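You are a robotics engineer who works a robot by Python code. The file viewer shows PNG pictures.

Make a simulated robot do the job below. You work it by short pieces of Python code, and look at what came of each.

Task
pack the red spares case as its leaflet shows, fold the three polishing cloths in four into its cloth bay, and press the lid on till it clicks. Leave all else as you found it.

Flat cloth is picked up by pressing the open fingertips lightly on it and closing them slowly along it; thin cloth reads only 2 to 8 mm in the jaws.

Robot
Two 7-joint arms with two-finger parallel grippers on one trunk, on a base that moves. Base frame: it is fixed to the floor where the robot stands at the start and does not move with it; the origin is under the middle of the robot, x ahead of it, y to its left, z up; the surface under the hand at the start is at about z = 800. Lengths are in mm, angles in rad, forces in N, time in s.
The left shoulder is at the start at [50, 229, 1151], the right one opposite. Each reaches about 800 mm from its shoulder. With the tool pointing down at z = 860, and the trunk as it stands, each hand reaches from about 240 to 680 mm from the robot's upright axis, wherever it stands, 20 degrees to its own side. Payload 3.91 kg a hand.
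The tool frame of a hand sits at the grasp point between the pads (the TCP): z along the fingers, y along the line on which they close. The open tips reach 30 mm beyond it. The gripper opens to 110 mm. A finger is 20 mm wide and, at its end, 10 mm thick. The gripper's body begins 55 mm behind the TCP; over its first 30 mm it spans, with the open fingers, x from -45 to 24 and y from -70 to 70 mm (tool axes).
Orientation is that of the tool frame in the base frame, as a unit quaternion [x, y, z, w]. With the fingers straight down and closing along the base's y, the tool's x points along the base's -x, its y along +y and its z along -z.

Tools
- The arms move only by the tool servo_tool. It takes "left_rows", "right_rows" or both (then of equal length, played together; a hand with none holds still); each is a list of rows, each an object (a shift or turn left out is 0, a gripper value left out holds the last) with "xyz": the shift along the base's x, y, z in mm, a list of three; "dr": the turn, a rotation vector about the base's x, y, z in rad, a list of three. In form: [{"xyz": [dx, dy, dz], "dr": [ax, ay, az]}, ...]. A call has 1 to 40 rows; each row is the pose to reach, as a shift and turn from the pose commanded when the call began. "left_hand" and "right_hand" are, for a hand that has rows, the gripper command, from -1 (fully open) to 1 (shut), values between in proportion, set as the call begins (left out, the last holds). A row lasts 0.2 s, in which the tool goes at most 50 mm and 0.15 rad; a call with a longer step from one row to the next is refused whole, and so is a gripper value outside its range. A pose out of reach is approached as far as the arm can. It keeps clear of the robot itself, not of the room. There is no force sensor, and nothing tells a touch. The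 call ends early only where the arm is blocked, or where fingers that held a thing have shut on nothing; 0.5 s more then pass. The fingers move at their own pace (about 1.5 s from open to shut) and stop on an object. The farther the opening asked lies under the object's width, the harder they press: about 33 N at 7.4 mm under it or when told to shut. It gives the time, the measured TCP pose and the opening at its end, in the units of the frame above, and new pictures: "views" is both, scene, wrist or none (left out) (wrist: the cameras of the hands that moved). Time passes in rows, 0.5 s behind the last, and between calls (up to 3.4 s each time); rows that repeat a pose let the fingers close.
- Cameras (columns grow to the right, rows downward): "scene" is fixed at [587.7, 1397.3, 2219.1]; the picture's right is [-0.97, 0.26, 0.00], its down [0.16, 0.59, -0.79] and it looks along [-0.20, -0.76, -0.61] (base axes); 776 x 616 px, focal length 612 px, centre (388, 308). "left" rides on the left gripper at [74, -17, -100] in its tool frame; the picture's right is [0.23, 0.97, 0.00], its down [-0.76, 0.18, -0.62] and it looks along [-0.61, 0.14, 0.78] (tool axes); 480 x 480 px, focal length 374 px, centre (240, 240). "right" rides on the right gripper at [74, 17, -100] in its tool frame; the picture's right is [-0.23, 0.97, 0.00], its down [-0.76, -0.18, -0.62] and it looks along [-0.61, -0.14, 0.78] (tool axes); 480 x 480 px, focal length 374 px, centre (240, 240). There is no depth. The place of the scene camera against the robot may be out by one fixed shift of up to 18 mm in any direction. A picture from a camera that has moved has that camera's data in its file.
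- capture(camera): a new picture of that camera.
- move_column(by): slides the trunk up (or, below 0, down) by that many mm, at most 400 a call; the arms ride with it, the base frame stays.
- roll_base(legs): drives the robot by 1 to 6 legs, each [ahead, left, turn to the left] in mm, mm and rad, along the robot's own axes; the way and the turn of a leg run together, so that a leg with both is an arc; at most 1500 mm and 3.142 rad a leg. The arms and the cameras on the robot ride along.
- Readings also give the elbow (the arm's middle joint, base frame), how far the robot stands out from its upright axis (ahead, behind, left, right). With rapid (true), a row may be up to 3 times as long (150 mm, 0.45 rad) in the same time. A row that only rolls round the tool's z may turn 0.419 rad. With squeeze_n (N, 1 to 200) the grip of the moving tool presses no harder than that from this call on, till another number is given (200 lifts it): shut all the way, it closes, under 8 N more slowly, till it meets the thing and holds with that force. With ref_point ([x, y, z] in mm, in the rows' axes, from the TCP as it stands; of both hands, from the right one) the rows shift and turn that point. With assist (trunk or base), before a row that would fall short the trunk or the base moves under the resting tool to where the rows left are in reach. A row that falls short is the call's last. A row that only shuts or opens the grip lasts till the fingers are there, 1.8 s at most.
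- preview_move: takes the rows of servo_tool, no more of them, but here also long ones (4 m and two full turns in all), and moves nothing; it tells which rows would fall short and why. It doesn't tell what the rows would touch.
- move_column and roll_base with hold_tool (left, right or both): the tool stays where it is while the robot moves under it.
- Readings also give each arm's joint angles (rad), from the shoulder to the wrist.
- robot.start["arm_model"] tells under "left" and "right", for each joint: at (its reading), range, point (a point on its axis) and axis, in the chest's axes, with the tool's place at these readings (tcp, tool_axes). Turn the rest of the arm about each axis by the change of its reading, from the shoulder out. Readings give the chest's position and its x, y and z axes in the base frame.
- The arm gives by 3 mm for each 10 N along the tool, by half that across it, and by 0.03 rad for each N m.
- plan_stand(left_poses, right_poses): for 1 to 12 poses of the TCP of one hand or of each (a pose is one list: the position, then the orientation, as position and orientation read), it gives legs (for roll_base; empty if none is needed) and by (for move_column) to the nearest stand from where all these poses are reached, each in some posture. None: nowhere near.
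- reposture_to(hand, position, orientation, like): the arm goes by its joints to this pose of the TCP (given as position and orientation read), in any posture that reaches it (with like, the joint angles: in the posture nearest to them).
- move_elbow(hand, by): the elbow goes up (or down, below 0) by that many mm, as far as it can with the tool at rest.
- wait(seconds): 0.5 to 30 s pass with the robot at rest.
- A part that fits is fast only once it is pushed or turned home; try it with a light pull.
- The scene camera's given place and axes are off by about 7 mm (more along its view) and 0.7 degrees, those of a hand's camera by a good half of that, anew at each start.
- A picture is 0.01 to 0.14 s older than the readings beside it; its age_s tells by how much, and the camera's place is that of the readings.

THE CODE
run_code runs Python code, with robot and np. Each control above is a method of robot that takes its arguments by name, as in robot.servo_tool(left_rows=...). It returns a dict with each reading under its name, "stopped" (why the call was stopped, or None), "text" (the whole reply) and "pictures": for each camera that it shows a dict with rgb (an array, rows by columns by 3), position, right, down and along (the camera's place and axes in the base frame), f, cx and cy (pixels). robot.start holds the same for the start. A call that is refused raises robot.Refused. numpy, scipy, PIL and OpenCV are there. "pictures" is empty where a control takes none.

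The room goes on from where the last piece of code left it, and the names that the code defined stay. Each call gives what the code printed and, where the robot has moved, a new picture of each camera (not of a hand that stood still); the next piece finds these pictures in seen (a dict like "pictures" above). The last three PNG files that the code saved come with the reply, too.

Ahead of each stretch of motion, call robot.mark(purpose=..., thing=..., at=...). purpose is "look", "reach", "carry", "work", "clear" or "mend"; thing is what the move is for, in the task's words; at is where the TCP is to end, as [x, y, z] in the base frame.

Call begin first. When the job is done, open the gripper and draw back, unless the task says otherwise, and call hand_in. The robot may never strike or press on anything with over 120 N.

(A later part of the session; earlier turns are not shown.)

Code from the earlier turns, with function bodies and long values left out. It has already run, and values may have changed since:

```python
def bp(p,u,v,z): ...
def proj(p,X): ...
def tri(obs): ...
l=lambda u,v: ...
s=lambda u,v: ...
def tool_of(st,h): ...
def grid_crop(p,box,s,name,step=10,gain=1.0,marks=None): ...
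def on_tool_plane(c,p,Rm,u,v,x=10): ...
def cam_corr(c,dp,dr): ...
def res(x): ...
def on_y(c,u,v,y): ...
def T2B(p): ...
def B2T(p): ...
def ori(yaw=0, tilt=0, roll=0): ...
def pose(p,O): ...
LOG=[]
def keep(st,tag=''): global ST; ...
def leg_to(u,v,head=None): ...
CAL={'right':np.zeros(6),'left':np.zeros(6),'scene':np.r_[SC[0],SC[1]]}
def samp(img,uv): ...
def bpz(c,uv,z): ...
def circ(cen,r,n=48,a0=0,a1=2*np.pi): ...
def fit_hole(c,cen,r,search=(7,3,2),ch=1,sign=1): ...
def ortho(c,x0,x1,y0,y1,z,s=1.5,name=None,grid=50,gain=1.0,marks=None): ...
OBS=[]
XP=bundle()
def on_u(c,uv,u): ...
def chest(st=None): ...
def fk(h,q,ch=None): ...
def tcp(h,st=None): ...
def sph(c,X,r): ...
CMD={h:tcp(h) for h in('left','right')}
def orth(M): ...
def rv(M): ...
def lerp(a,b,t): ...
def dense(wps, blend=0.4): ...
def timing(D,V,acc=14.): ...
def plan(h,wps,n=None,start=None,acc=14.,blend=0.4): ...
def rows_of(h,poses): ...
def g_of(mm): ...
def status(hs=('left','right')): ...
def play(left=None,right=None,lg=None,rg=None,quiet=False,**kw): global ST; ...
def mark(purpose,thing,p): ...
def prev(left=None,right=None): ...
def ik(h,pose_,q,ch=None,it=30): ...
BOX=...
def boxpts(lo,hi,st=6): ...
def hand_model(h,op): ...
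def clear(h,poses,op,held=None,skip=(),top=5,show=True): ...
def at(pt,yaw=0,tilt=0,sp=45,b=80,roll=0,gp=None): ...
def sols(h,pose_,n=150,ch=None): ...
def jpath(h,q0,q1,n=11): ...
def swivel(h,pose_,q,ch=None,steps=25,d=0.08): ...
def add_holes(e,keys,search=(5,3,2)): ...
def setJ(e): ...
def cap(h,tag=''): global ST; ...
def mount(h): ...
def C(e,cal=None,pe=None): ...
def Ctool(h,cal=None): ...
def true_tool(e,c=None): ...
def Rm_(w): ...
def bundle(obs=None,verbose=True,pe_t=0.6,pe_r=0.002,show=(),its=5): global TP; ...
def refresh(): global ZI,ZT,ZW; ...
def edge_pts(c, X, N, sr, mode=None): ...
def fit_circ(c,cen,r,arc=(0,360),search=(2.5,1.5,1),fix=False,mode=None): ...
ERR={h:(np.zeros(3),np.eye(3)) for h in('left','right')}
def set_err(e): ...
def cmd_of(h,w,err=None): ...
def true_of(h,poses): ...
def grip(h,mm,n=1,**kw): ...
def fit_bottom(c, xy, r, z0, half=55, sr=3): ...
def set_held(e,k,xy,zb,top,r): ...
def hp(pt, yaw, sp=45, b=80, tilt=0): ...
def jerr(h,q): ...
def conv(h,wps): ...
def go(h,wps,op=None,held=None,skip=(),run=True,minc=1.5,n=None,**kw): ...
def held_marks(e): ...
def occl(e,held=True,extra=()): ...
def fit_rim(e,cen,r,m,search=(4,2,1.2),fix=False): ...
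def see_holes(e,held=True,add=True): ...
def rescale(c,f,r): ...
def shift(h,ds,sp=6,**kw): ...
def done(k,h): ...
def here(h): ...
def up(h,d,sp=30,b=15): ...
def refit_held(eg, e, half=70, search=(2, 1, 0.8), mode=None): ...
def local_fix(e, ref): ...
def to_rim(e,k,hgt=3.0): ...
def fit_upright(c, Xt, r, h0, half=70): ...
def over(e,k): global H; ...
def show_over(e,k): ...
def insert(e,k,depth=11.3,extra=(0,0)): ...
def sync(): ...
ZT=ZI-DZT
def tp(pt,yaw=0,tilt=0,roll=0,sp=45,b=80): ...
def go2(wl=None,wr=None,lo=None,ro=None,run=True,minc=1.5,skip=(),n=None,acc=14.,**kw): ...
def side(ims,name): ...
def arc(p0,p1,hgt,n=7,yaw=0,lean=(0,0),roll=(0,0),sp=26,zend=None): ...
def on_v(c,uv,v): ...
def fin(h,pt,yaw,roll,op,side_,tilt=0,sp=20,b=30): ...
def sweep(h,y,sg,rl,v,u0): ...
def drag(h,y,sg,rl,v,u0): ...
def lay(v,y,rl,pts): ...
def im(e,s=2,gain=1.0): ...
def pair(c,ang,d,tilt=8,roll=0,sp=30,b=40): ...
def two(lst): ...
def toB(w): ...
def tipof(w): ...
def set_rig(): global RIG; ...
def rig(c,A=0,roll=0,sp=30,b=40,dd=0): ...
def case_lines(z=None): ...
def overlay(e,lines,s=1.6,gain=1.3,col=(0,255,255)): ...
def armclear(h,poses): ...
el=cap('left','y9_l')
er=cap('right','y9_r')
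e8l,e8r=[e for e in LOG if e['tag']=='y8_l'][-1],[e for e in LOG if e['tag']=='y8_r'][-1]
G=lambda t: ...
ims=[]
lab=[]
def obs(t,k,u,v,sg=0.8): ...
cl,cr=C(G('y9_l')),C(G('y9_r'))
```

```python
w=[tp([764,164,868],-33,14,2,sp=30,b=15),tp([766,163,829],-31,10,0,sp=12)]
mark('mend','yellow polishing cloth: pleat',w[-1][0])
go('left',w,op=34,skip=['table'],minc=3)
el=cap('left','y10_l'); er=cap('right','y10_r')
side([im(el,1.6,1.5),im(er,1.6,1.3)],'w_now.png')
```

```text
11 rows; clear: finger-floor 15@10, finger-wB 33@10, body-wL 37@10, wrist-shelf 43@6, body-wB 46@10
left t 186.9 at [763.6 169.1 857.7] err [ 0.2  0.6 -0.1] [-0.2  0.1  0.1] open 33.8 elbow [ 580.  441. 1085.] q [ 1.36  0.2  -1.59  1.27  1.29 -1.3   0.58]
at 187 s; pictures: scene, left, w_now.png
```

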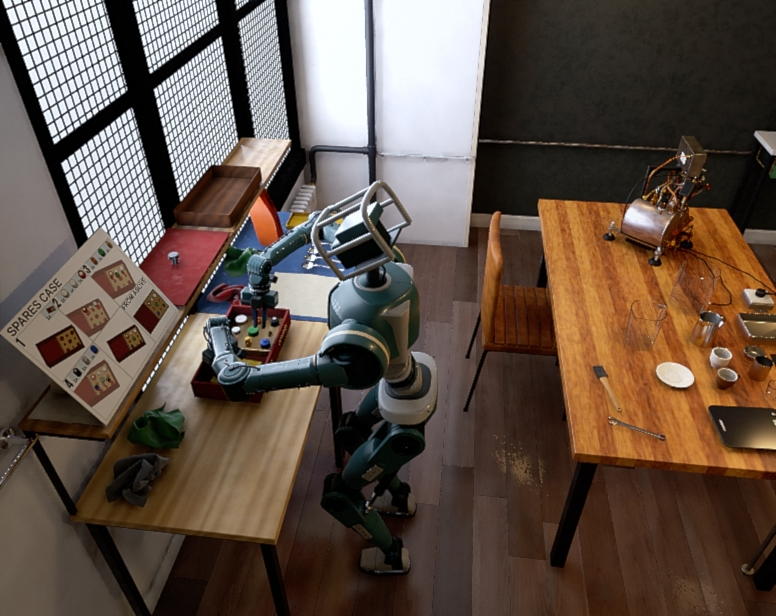

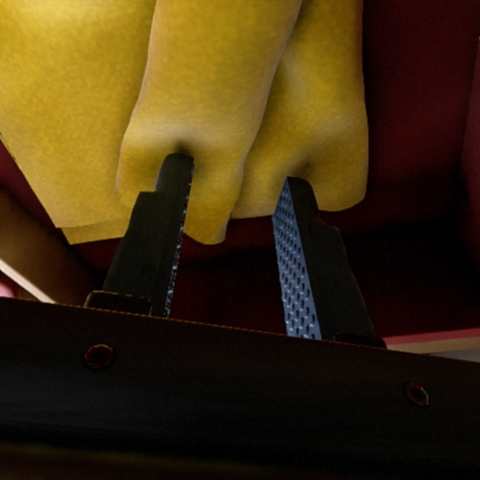

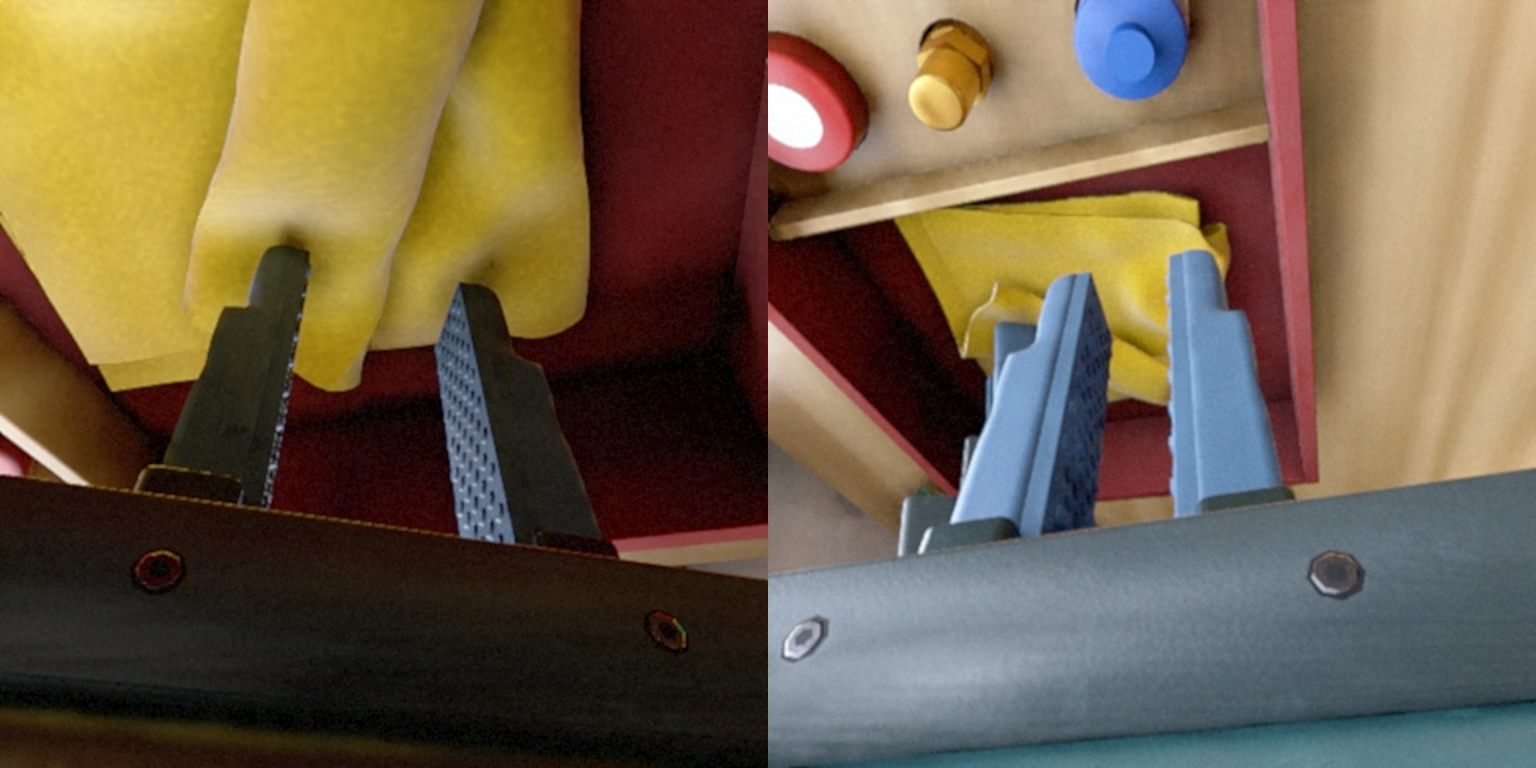

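```python
play(left=[CMD['left']],lg=0,squeeze_n=25)
el=cap('left','y10_l'); er=cap('right','y10_r')
side([im(el,1.6,1.5),im(er,1.6,1.3)],'w_now.png')
```

```text
left t 188.3 at [763.4 169.1 857.8] err [ 0.   0.7 -0. ] [-0.1  0.2  0.1] open 1.8 elbow [ 580.  441. 1085.] q [ 1.36  0.2  -1.59  1.27  1.29 -1.3   0.58]
at 188 s; pictures: scene, left, w_now.png
```

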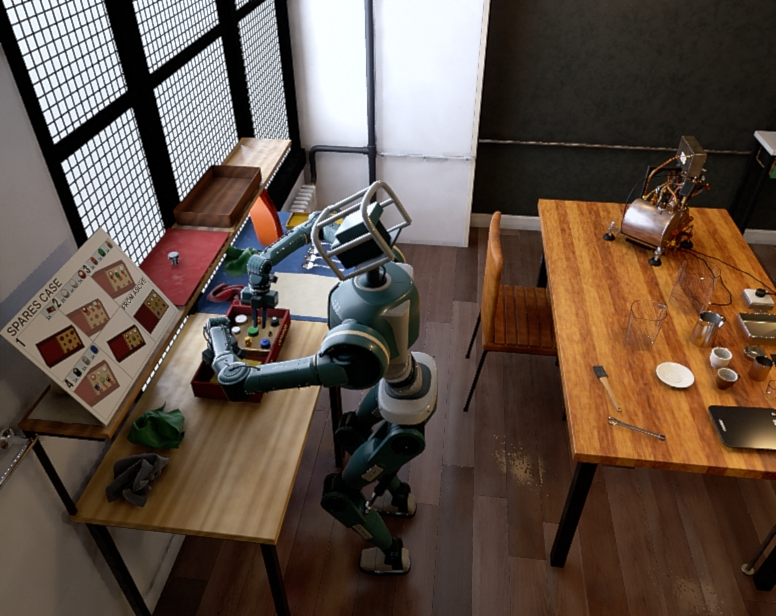

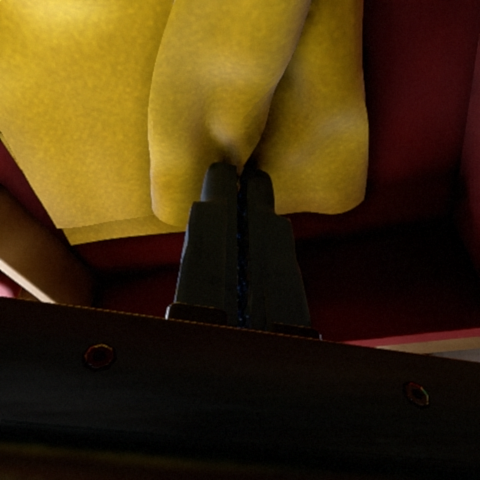

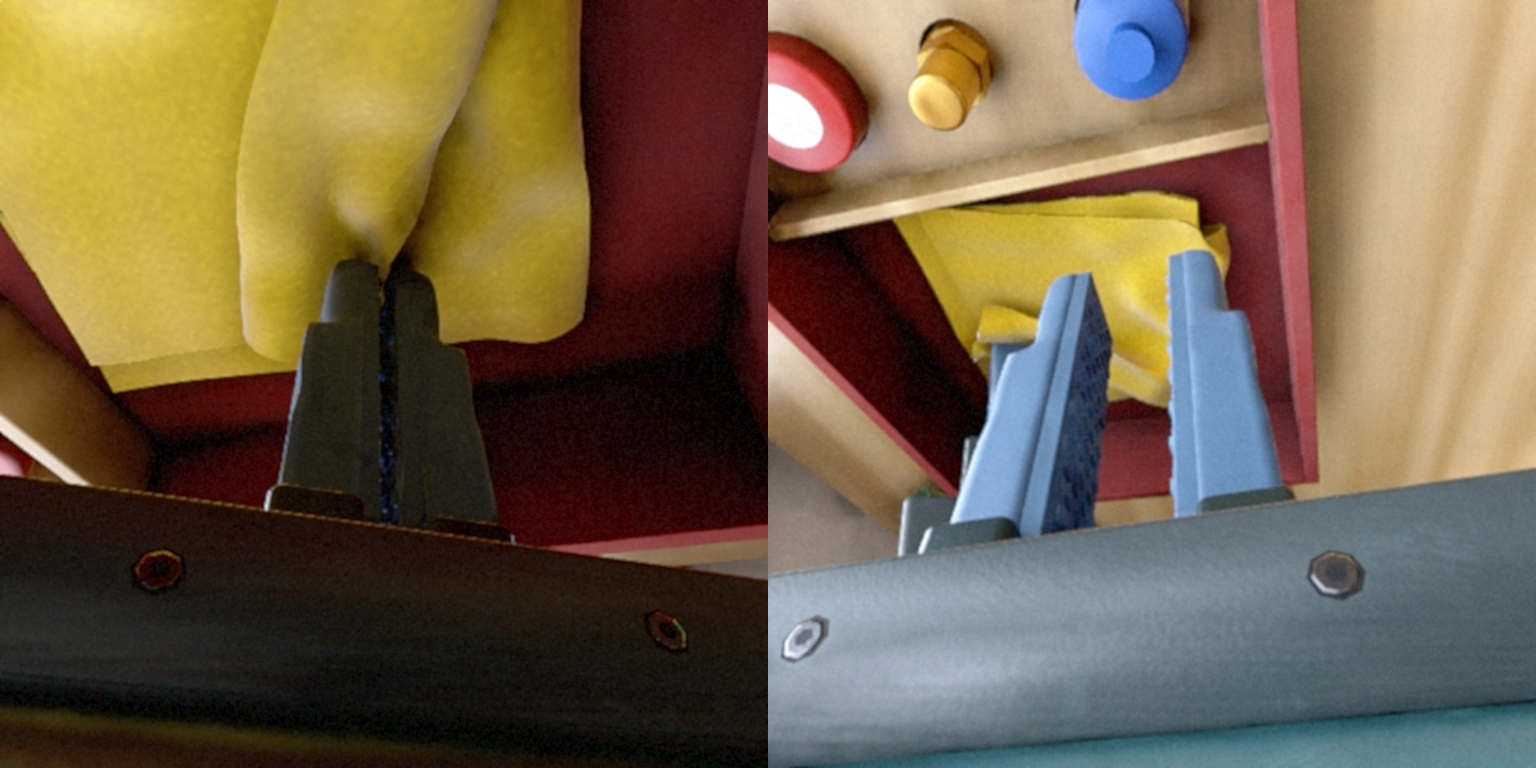

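```python
w=[tp([770,176,841],-25,10,0,sp=14),tp([777,200,841],-12,10,0,sp=14),tp([779,219,833],-2,10,0,sp=10)]
mark('mend','yellow polishing cloth: pleat',w[-1][0])
go('left',w,skip=['table'],minc=3)
el=cap('left','y11_l'); er=cap('right','y11_r')
side([im(el,1.6,1.5),im(er,1.6,1.3)],'w_now.png')
side([ortho(C(el),610,835,50,265,821,3,gain=1.4,grid=25),ortho(C(er),610,835,50,265,821,3,gain=1.3,grid=25)],'o_now.png')
```

```text
14 rows; clear: finger-wL 14@13, finger-floor 19@0, finger-wB 32@13, body-wL 41@13, wrist-shelf 47@6
left t 191.4 at [775.7 222.9 861.9] err [ 0.2  0.7 -0. ] [-0.  -0.2  0.1] open 1.8 elbow [ 576.  472. 1088.] q [ 1.36  0.3  -1.58  1.33  1.23 -1.36  1.05]
at 191 s; pictures: scene, left, w_now.png, o_now.png
```

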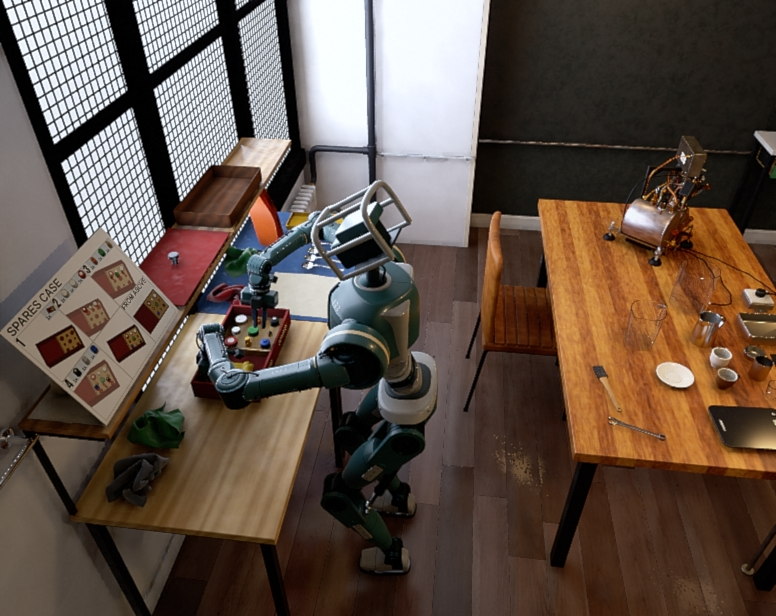

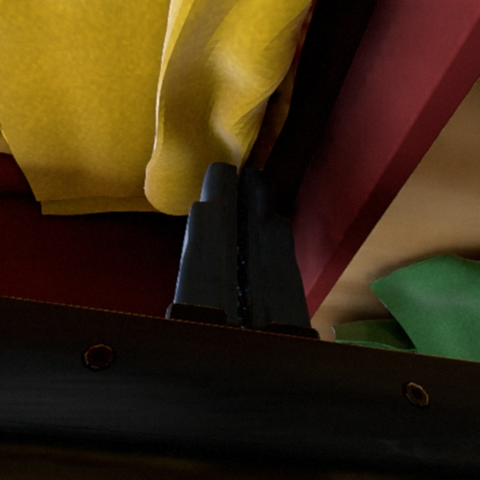

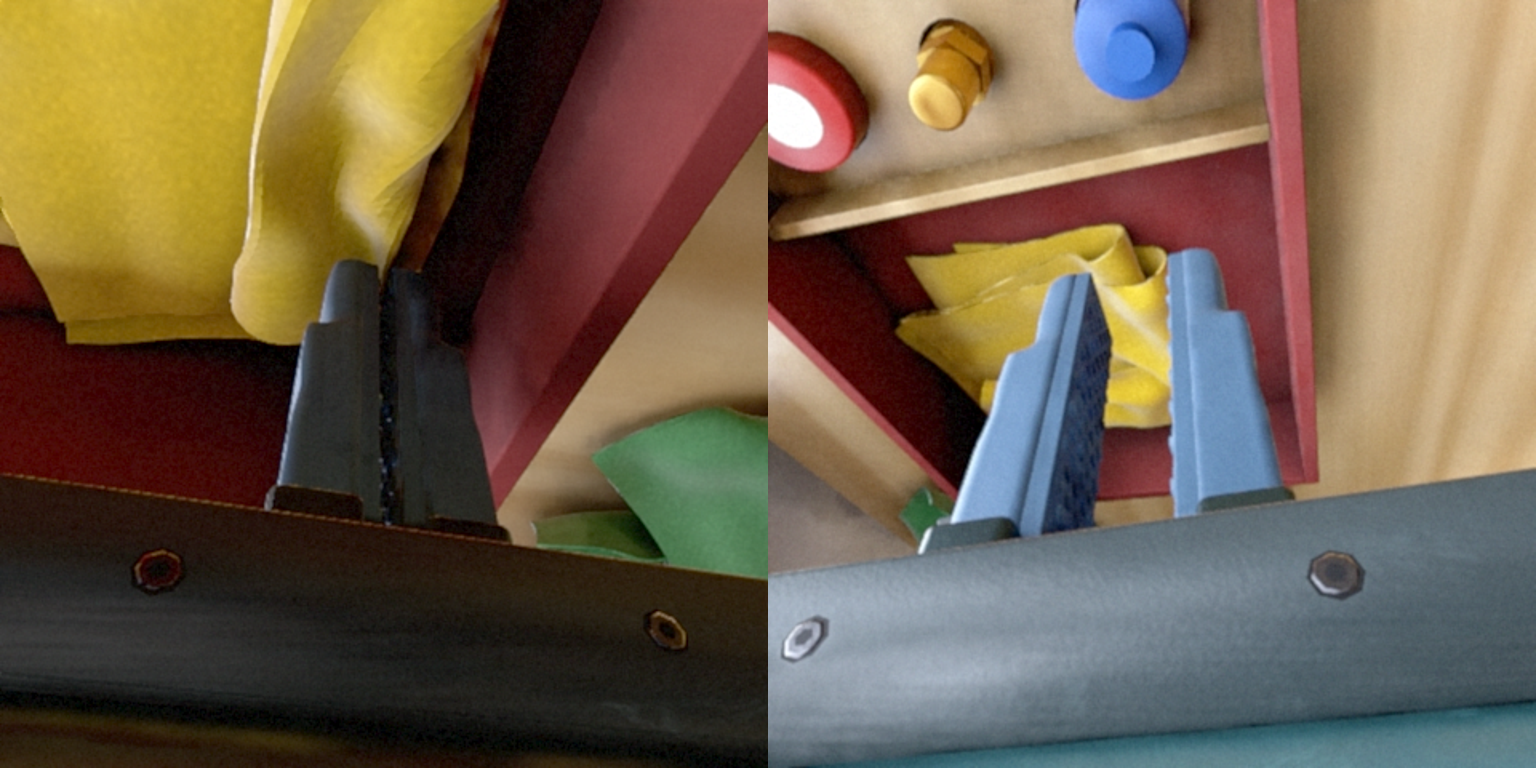

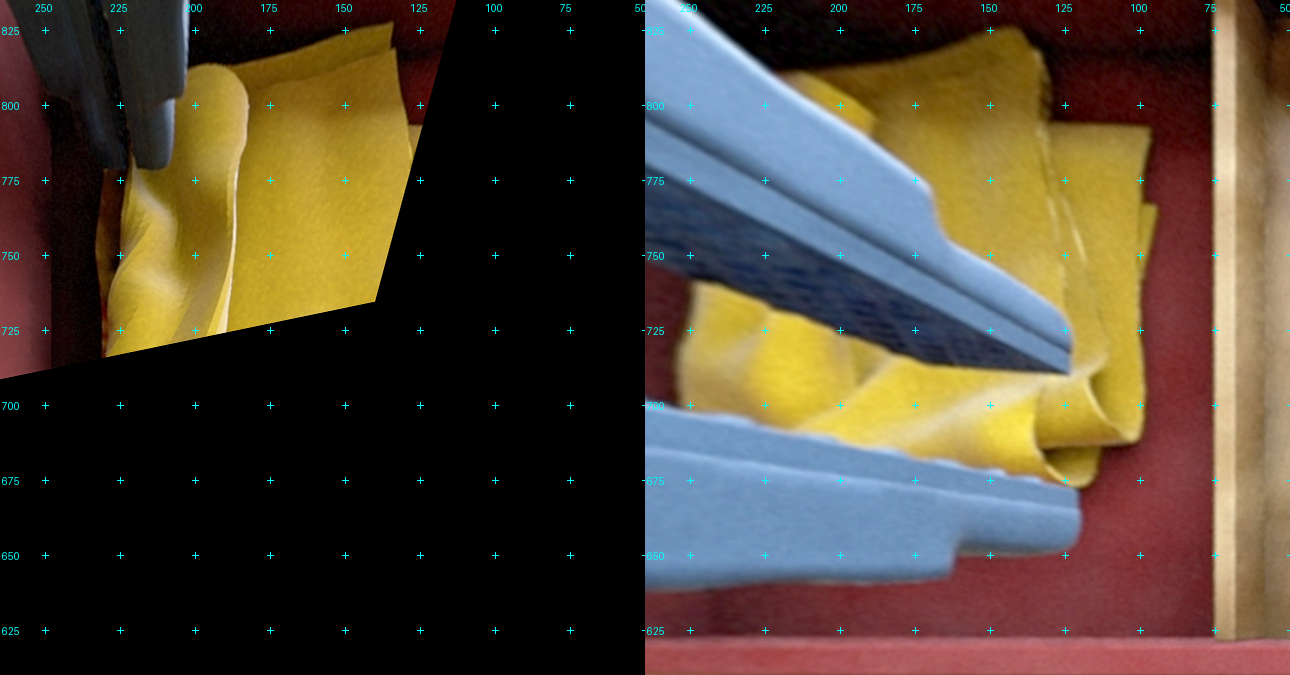

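```python
w=[tp([774,200,840],-12,10,0,sp=14),tp([766,178,840],-24,10,0,sp=14),tp([762,166,836],-30,10,0,sp=10)]
mark('mend','yellow polishing cloth: pleat',w[-1][0])
go('left',w,skip=['table'],minc=3)
el=cap('left','y12_l'); er=cap('right','y12_r')
side([im(el,1.6,1.5),im(er,1.6,1.3)],'w_now.png')
side([ortho(C(el),610,835,50,265,821,3,gain=1.4,grid=25),ortho(C(er),610,835,50,265,821,3,gain=1.3,grid=25)],'o_now.png')
```

```text
13 rows; clear: finger-wL 17@0, finger-floor 20@0, finger-wB 33@0, body-wL 42@0, wrist-shelf 50@4
left t 194.5 at [758.8 171.2 864.6] err [-0.6 -0.1 -0.2] [ 0. -0.  0.] open 1.8 elbow [ 581.  447. 1090.] q [ 1.38  0.21 -1.6   1.32  1.3  -1.31  0.62]
at 194 s; pictures: scene, left, w_now.png, o_now.png
```

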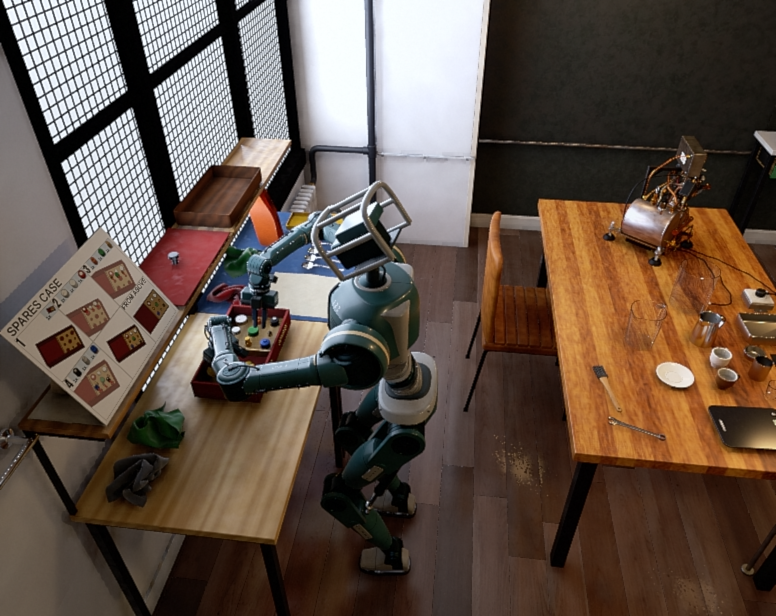

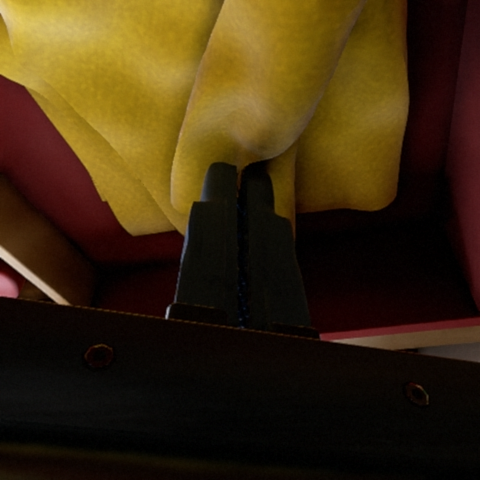

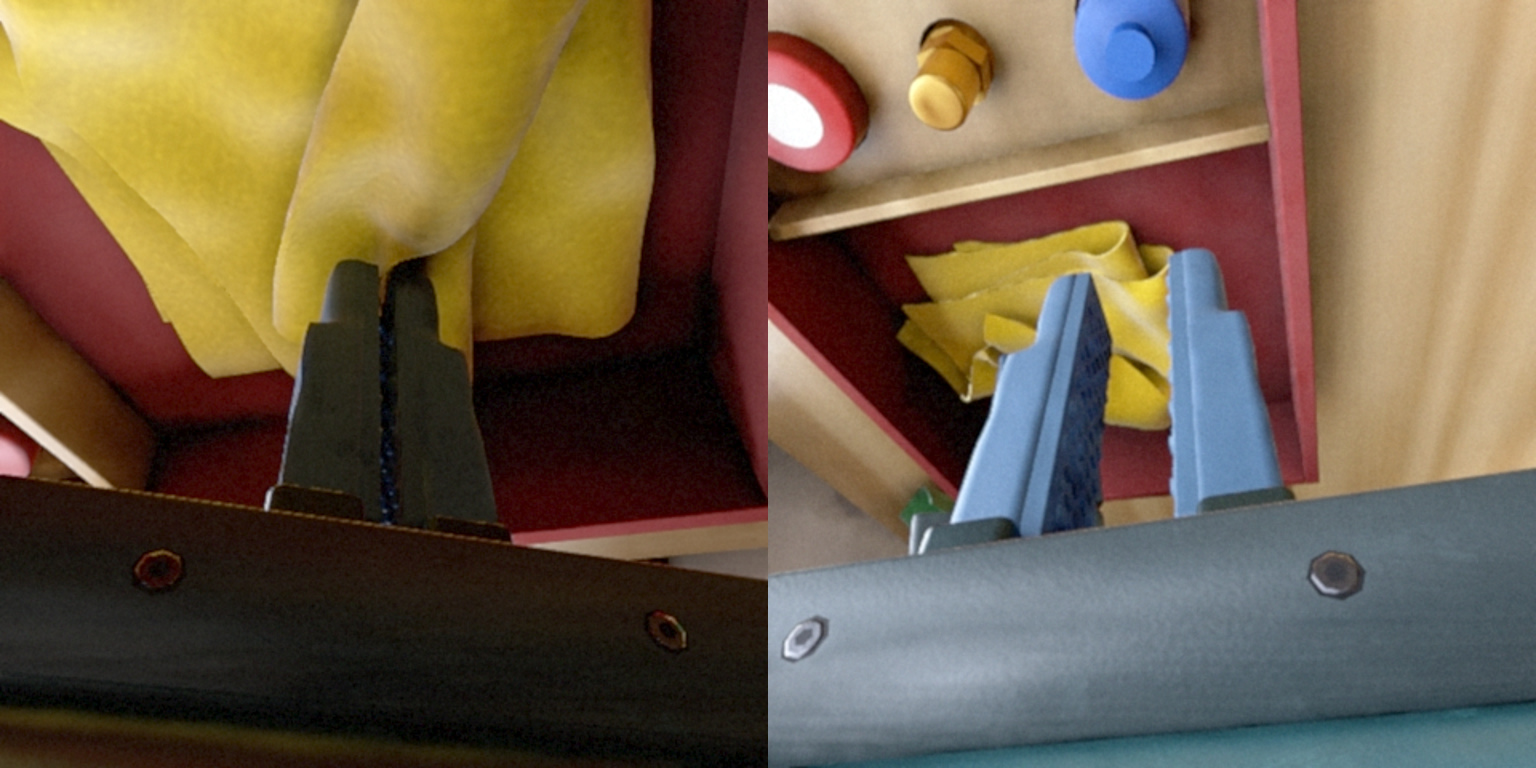

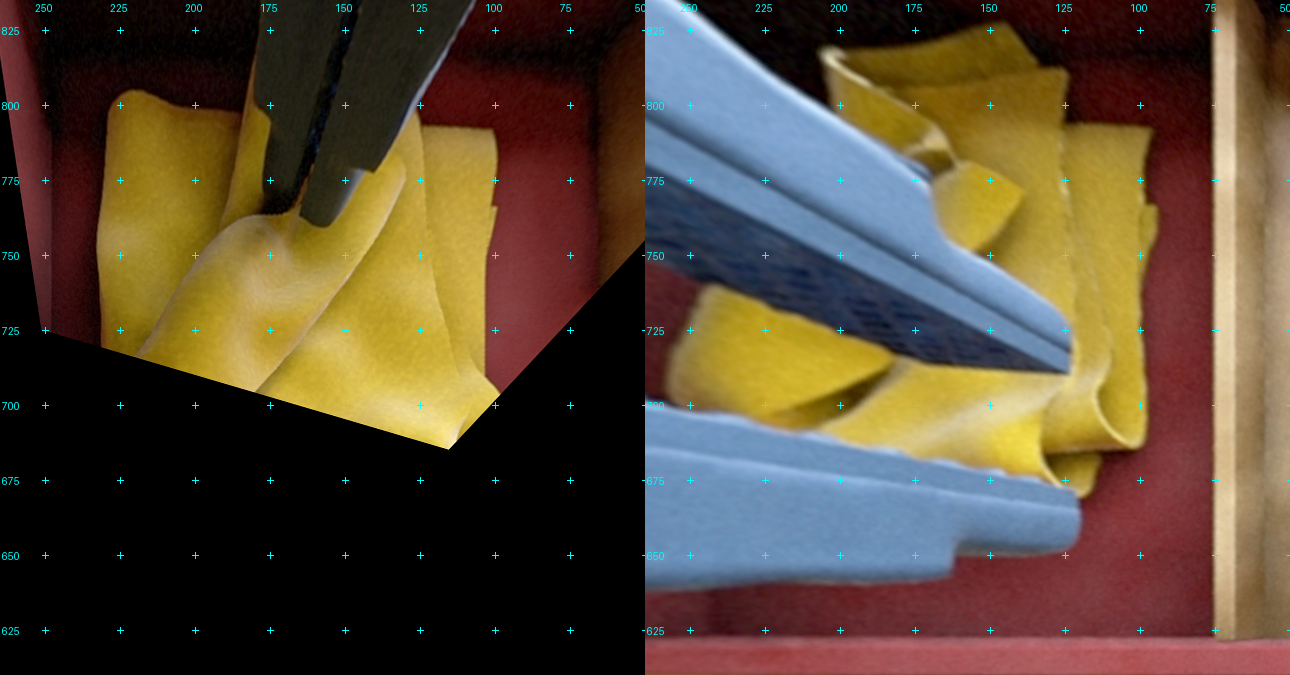

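```python
play(left=[CMD['left']],lg=30,quiet=True)
w=[tp([758,150,872],-38,10,0,sp=20)]
mark('mend','yellow polishing cloth: hem',w[-1][0])
go('left',w,skip=['table'],minc=3)
el=cap('left','y13_l'); er=cap('right','y13_r')
side([im(el,1.6,1.5),im(er,1.6,1.3)],'w_now.png')
side([ortho(C(el),610,835,50,265,828,3,gain=1.4,grid=25),ortho(C(er),610,835,50,265,828,3,gain=1.3,grid=25)],'o_now.png')
```

```text
4 rows; clear: wrist-shelf 28@3, finger-floor 29@0, finger-wB 39@0, body-wL 51@0, finger-wL 53@0
left t 196.5 at [755.3 155.9 901. ] err [-0.4  0.1  0.1] [-0.1  0.   0.3] open 29.5 elbow [ 585.  440. 1106.] q [ 1.43  0.19 -1.56  1.33  1.35 -1.36  0.5 ]
at 196 s; pictures: scene, left, w_now.png, o_now.png
```

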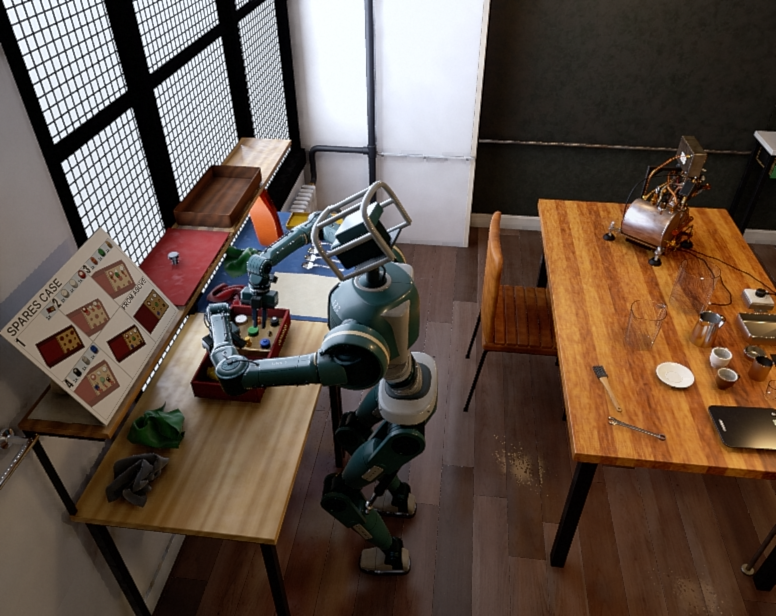

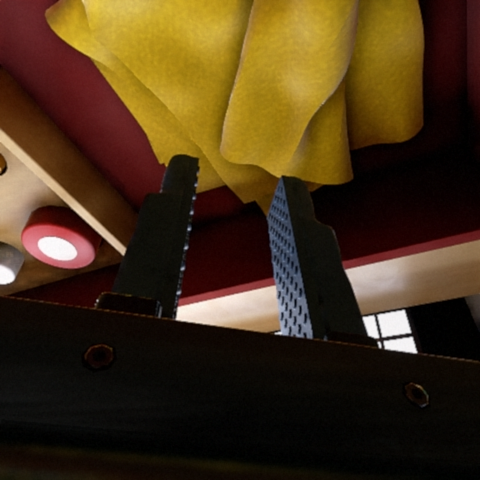

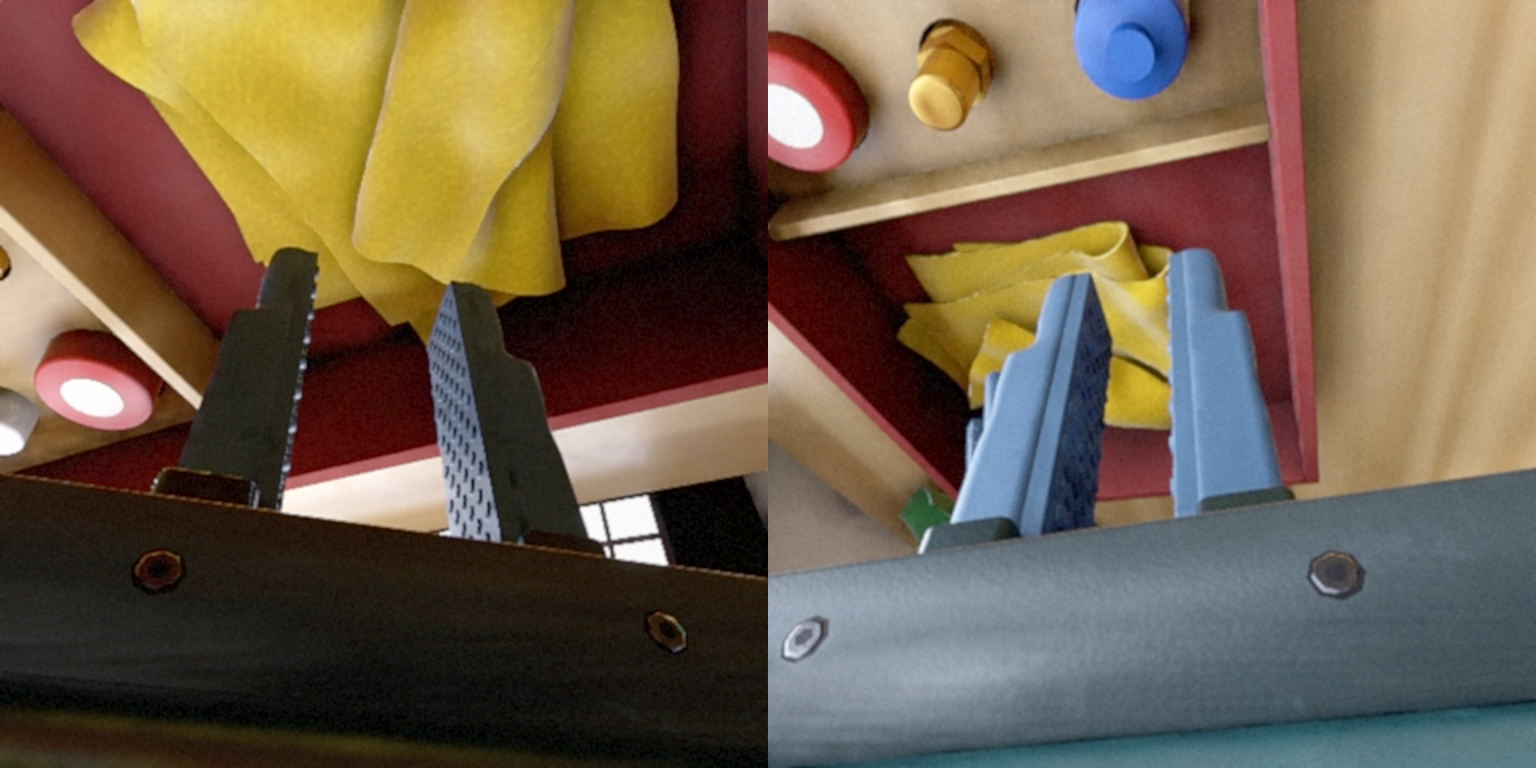

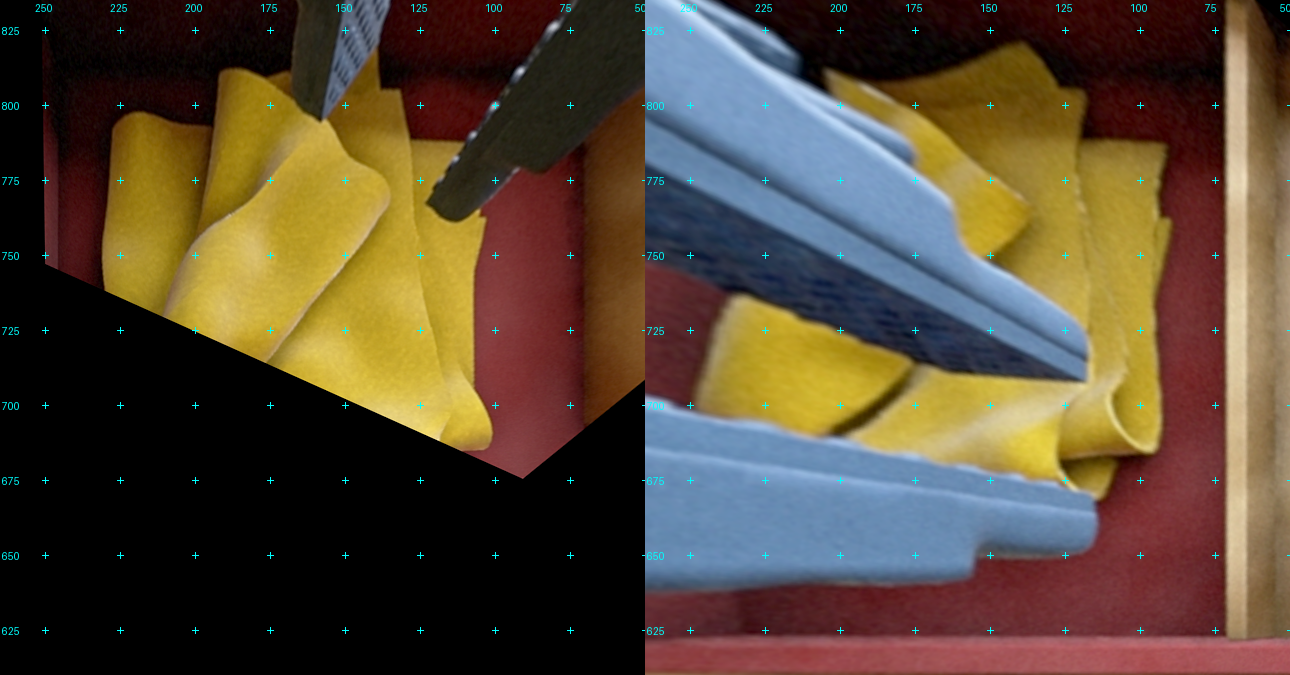

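```python
w=[tp([760,148.5,845],-38,8,0,sp=20,b=8),tp([760.7,148.5,824.5],-38,6,0,sp=10)]
mark('mend','yellow polishing cloth: hem',w[-1][0])
go('left',w,skip=['table'],minc=3)
el=cap('left','y14_l'); er=cap('right','y14_r')
side([im(el,1.6,1.5),im(er,1.6,1.3)],'w_now.png')
```

```text
4 rows; clear: finger-floor 11@3, wrist-shelf 34@0, finger-wB 37@3, body-wB 40@3, body-wL 43@3
left t 197.6 at [759.2 153.5 853.4] err [-0.8  0.3 -0.1] [-0.2  0.1  0.2] open 29.5 elbow [ 582.  417. 1083.] q [ 1.35  0.12 -1.59  1.17  1.34 -1.34  0.42]
at 198 s; pictures: scene, left, w_now.png
```

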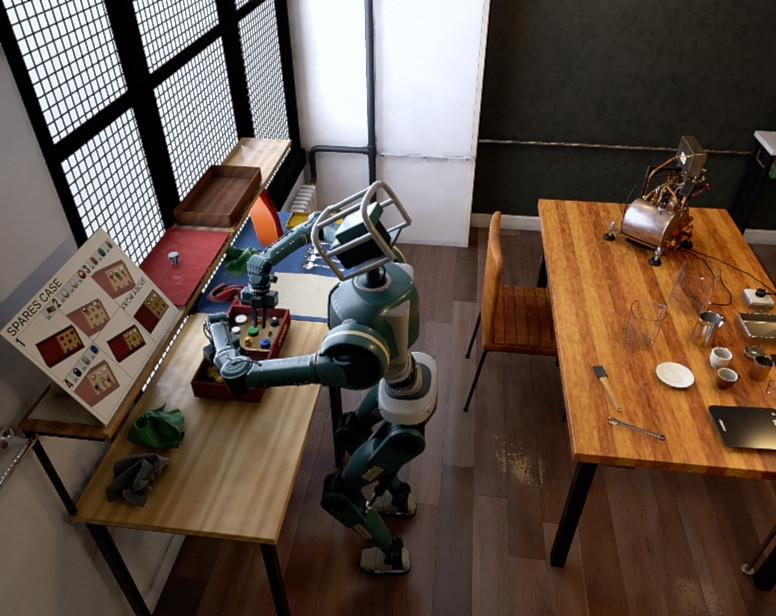

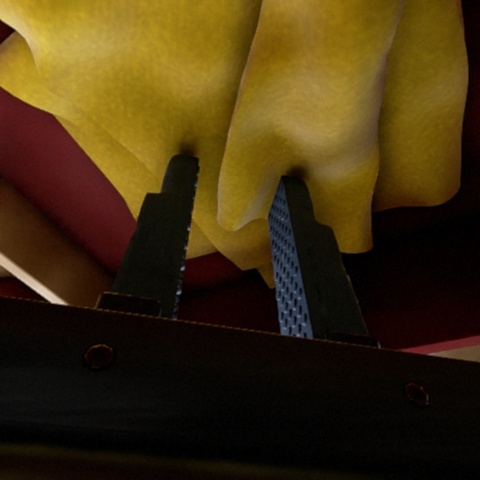

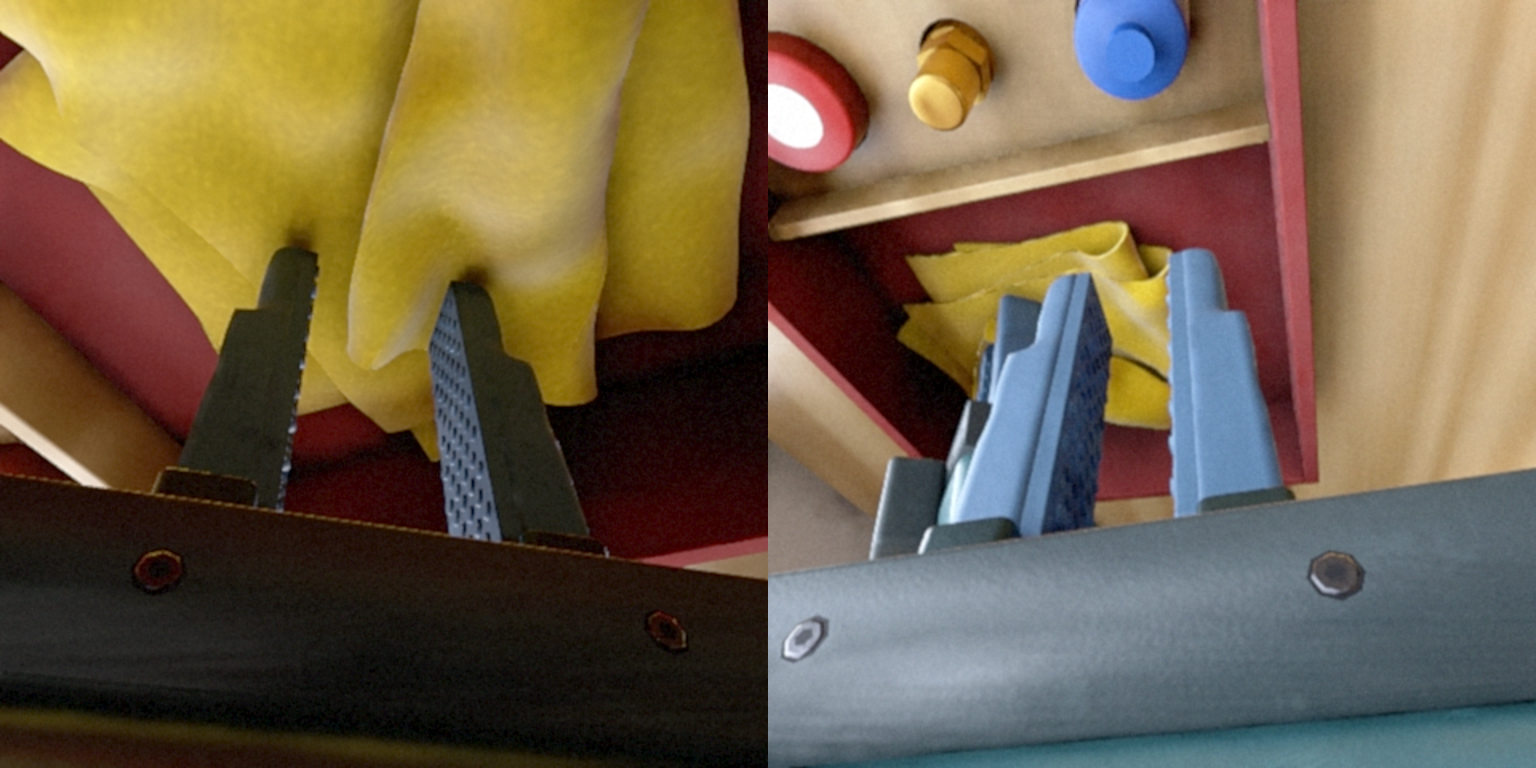

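```python
play(left=[CMD['left']],lg=0,squeeze_n=25)
wl=[tp([765,168,856],-30,10,-4,sp=18),tp([775,203,879],-12,14,-14,sp=20),tp([782,236,886],6,15,-28,sp=16)]
wr=[tp([690,45,925],70,14,4,sp=30),tp([750,75,900],30,18,14,sp=30),tp([788,108,868],0,18,14,sp=24)]
go2(wl,wr,ro=30,skip=['table'],run=False)
```

```text
left t 199.2 at [759.9 153.7 853.9] err [-0.1  0.5  0.4] [-0.2 -0.   0.2] open 2.5 elbow [ 582.  417. 1083.] q [ 1.35  0.12 -1.59  1.17  1.34 -1.34  0.42]
left 20 rows; clear: finger-wL 10@19, finger-floor 16@0, wrist-shelf 26@9
right 20 rows; clear: finger-wB 22@19, wrist-shelf 27@10, finger-div 29@18
hands apart 46
every row is in reach
at 199 s; pictures: scene, left
```

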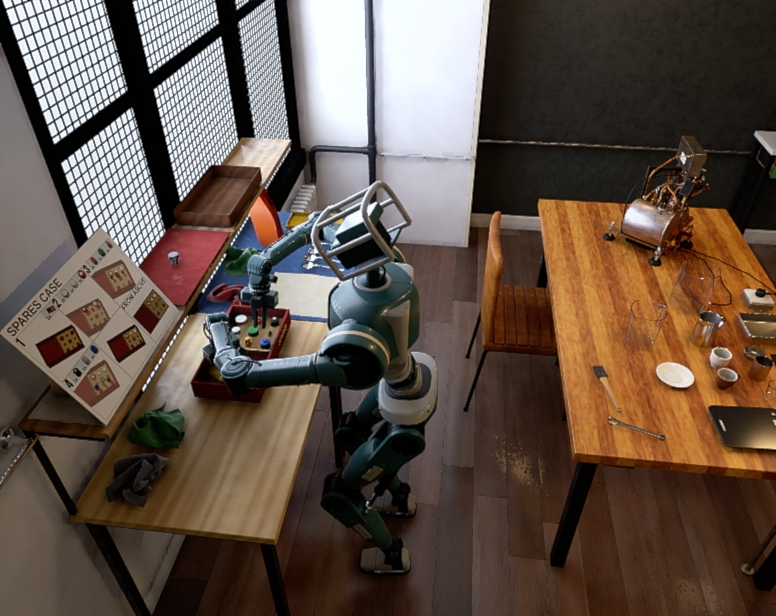

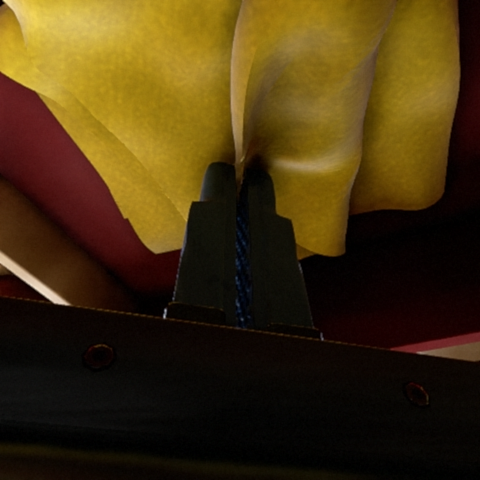

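```python
mark('mend','yellow polishing cloth: hem',wl[-1][0])
go2(wl,wr,ro=30,skip=['table'],minc=5)
el=cap('left','y15_l'); er=cap('right','y15_r')
side([im(el,1.6,1.5),im(er,1.6,1.3)],'w_now.png')
side([ortho(C(el),610,835,50,265,819,3,gain=1.4,grid=25),ortho(C(er),610,835,50,265,819,3,gain=1.3,grid=25)],'o_now.png')
```

```text
left 20 rows; clear: finger-wL 10@19, finger-floor 16@0, wrist-shelf 26@9
right 20 rows; clear: finger-wB 22@19, wrist-shelf 27@10, finger-div 29@18
hands apart 46
left t 203.7 at [775.2 252.6 910.6] err [-0.5  1.  -0.6] [-0.2 -0.1  0.1] open 2.5 elbow [ 530.  570. 1076.] q [ 1.26  0.64 -1.39  1.61  1.35 -1.02  0.99]
right t 203.7 at [781.7  97.7 895.9] err [-0.5  1.   0.3] [0.1 0.2 0.1] open 29.5 elbow [ 554. -192. 1110.] q [ 1.42  0.51 -1.61  1.54  1.3  -1.09  1.04]
at 204 s; pictures: scene, right, left, w_now.png, o_now.png
```

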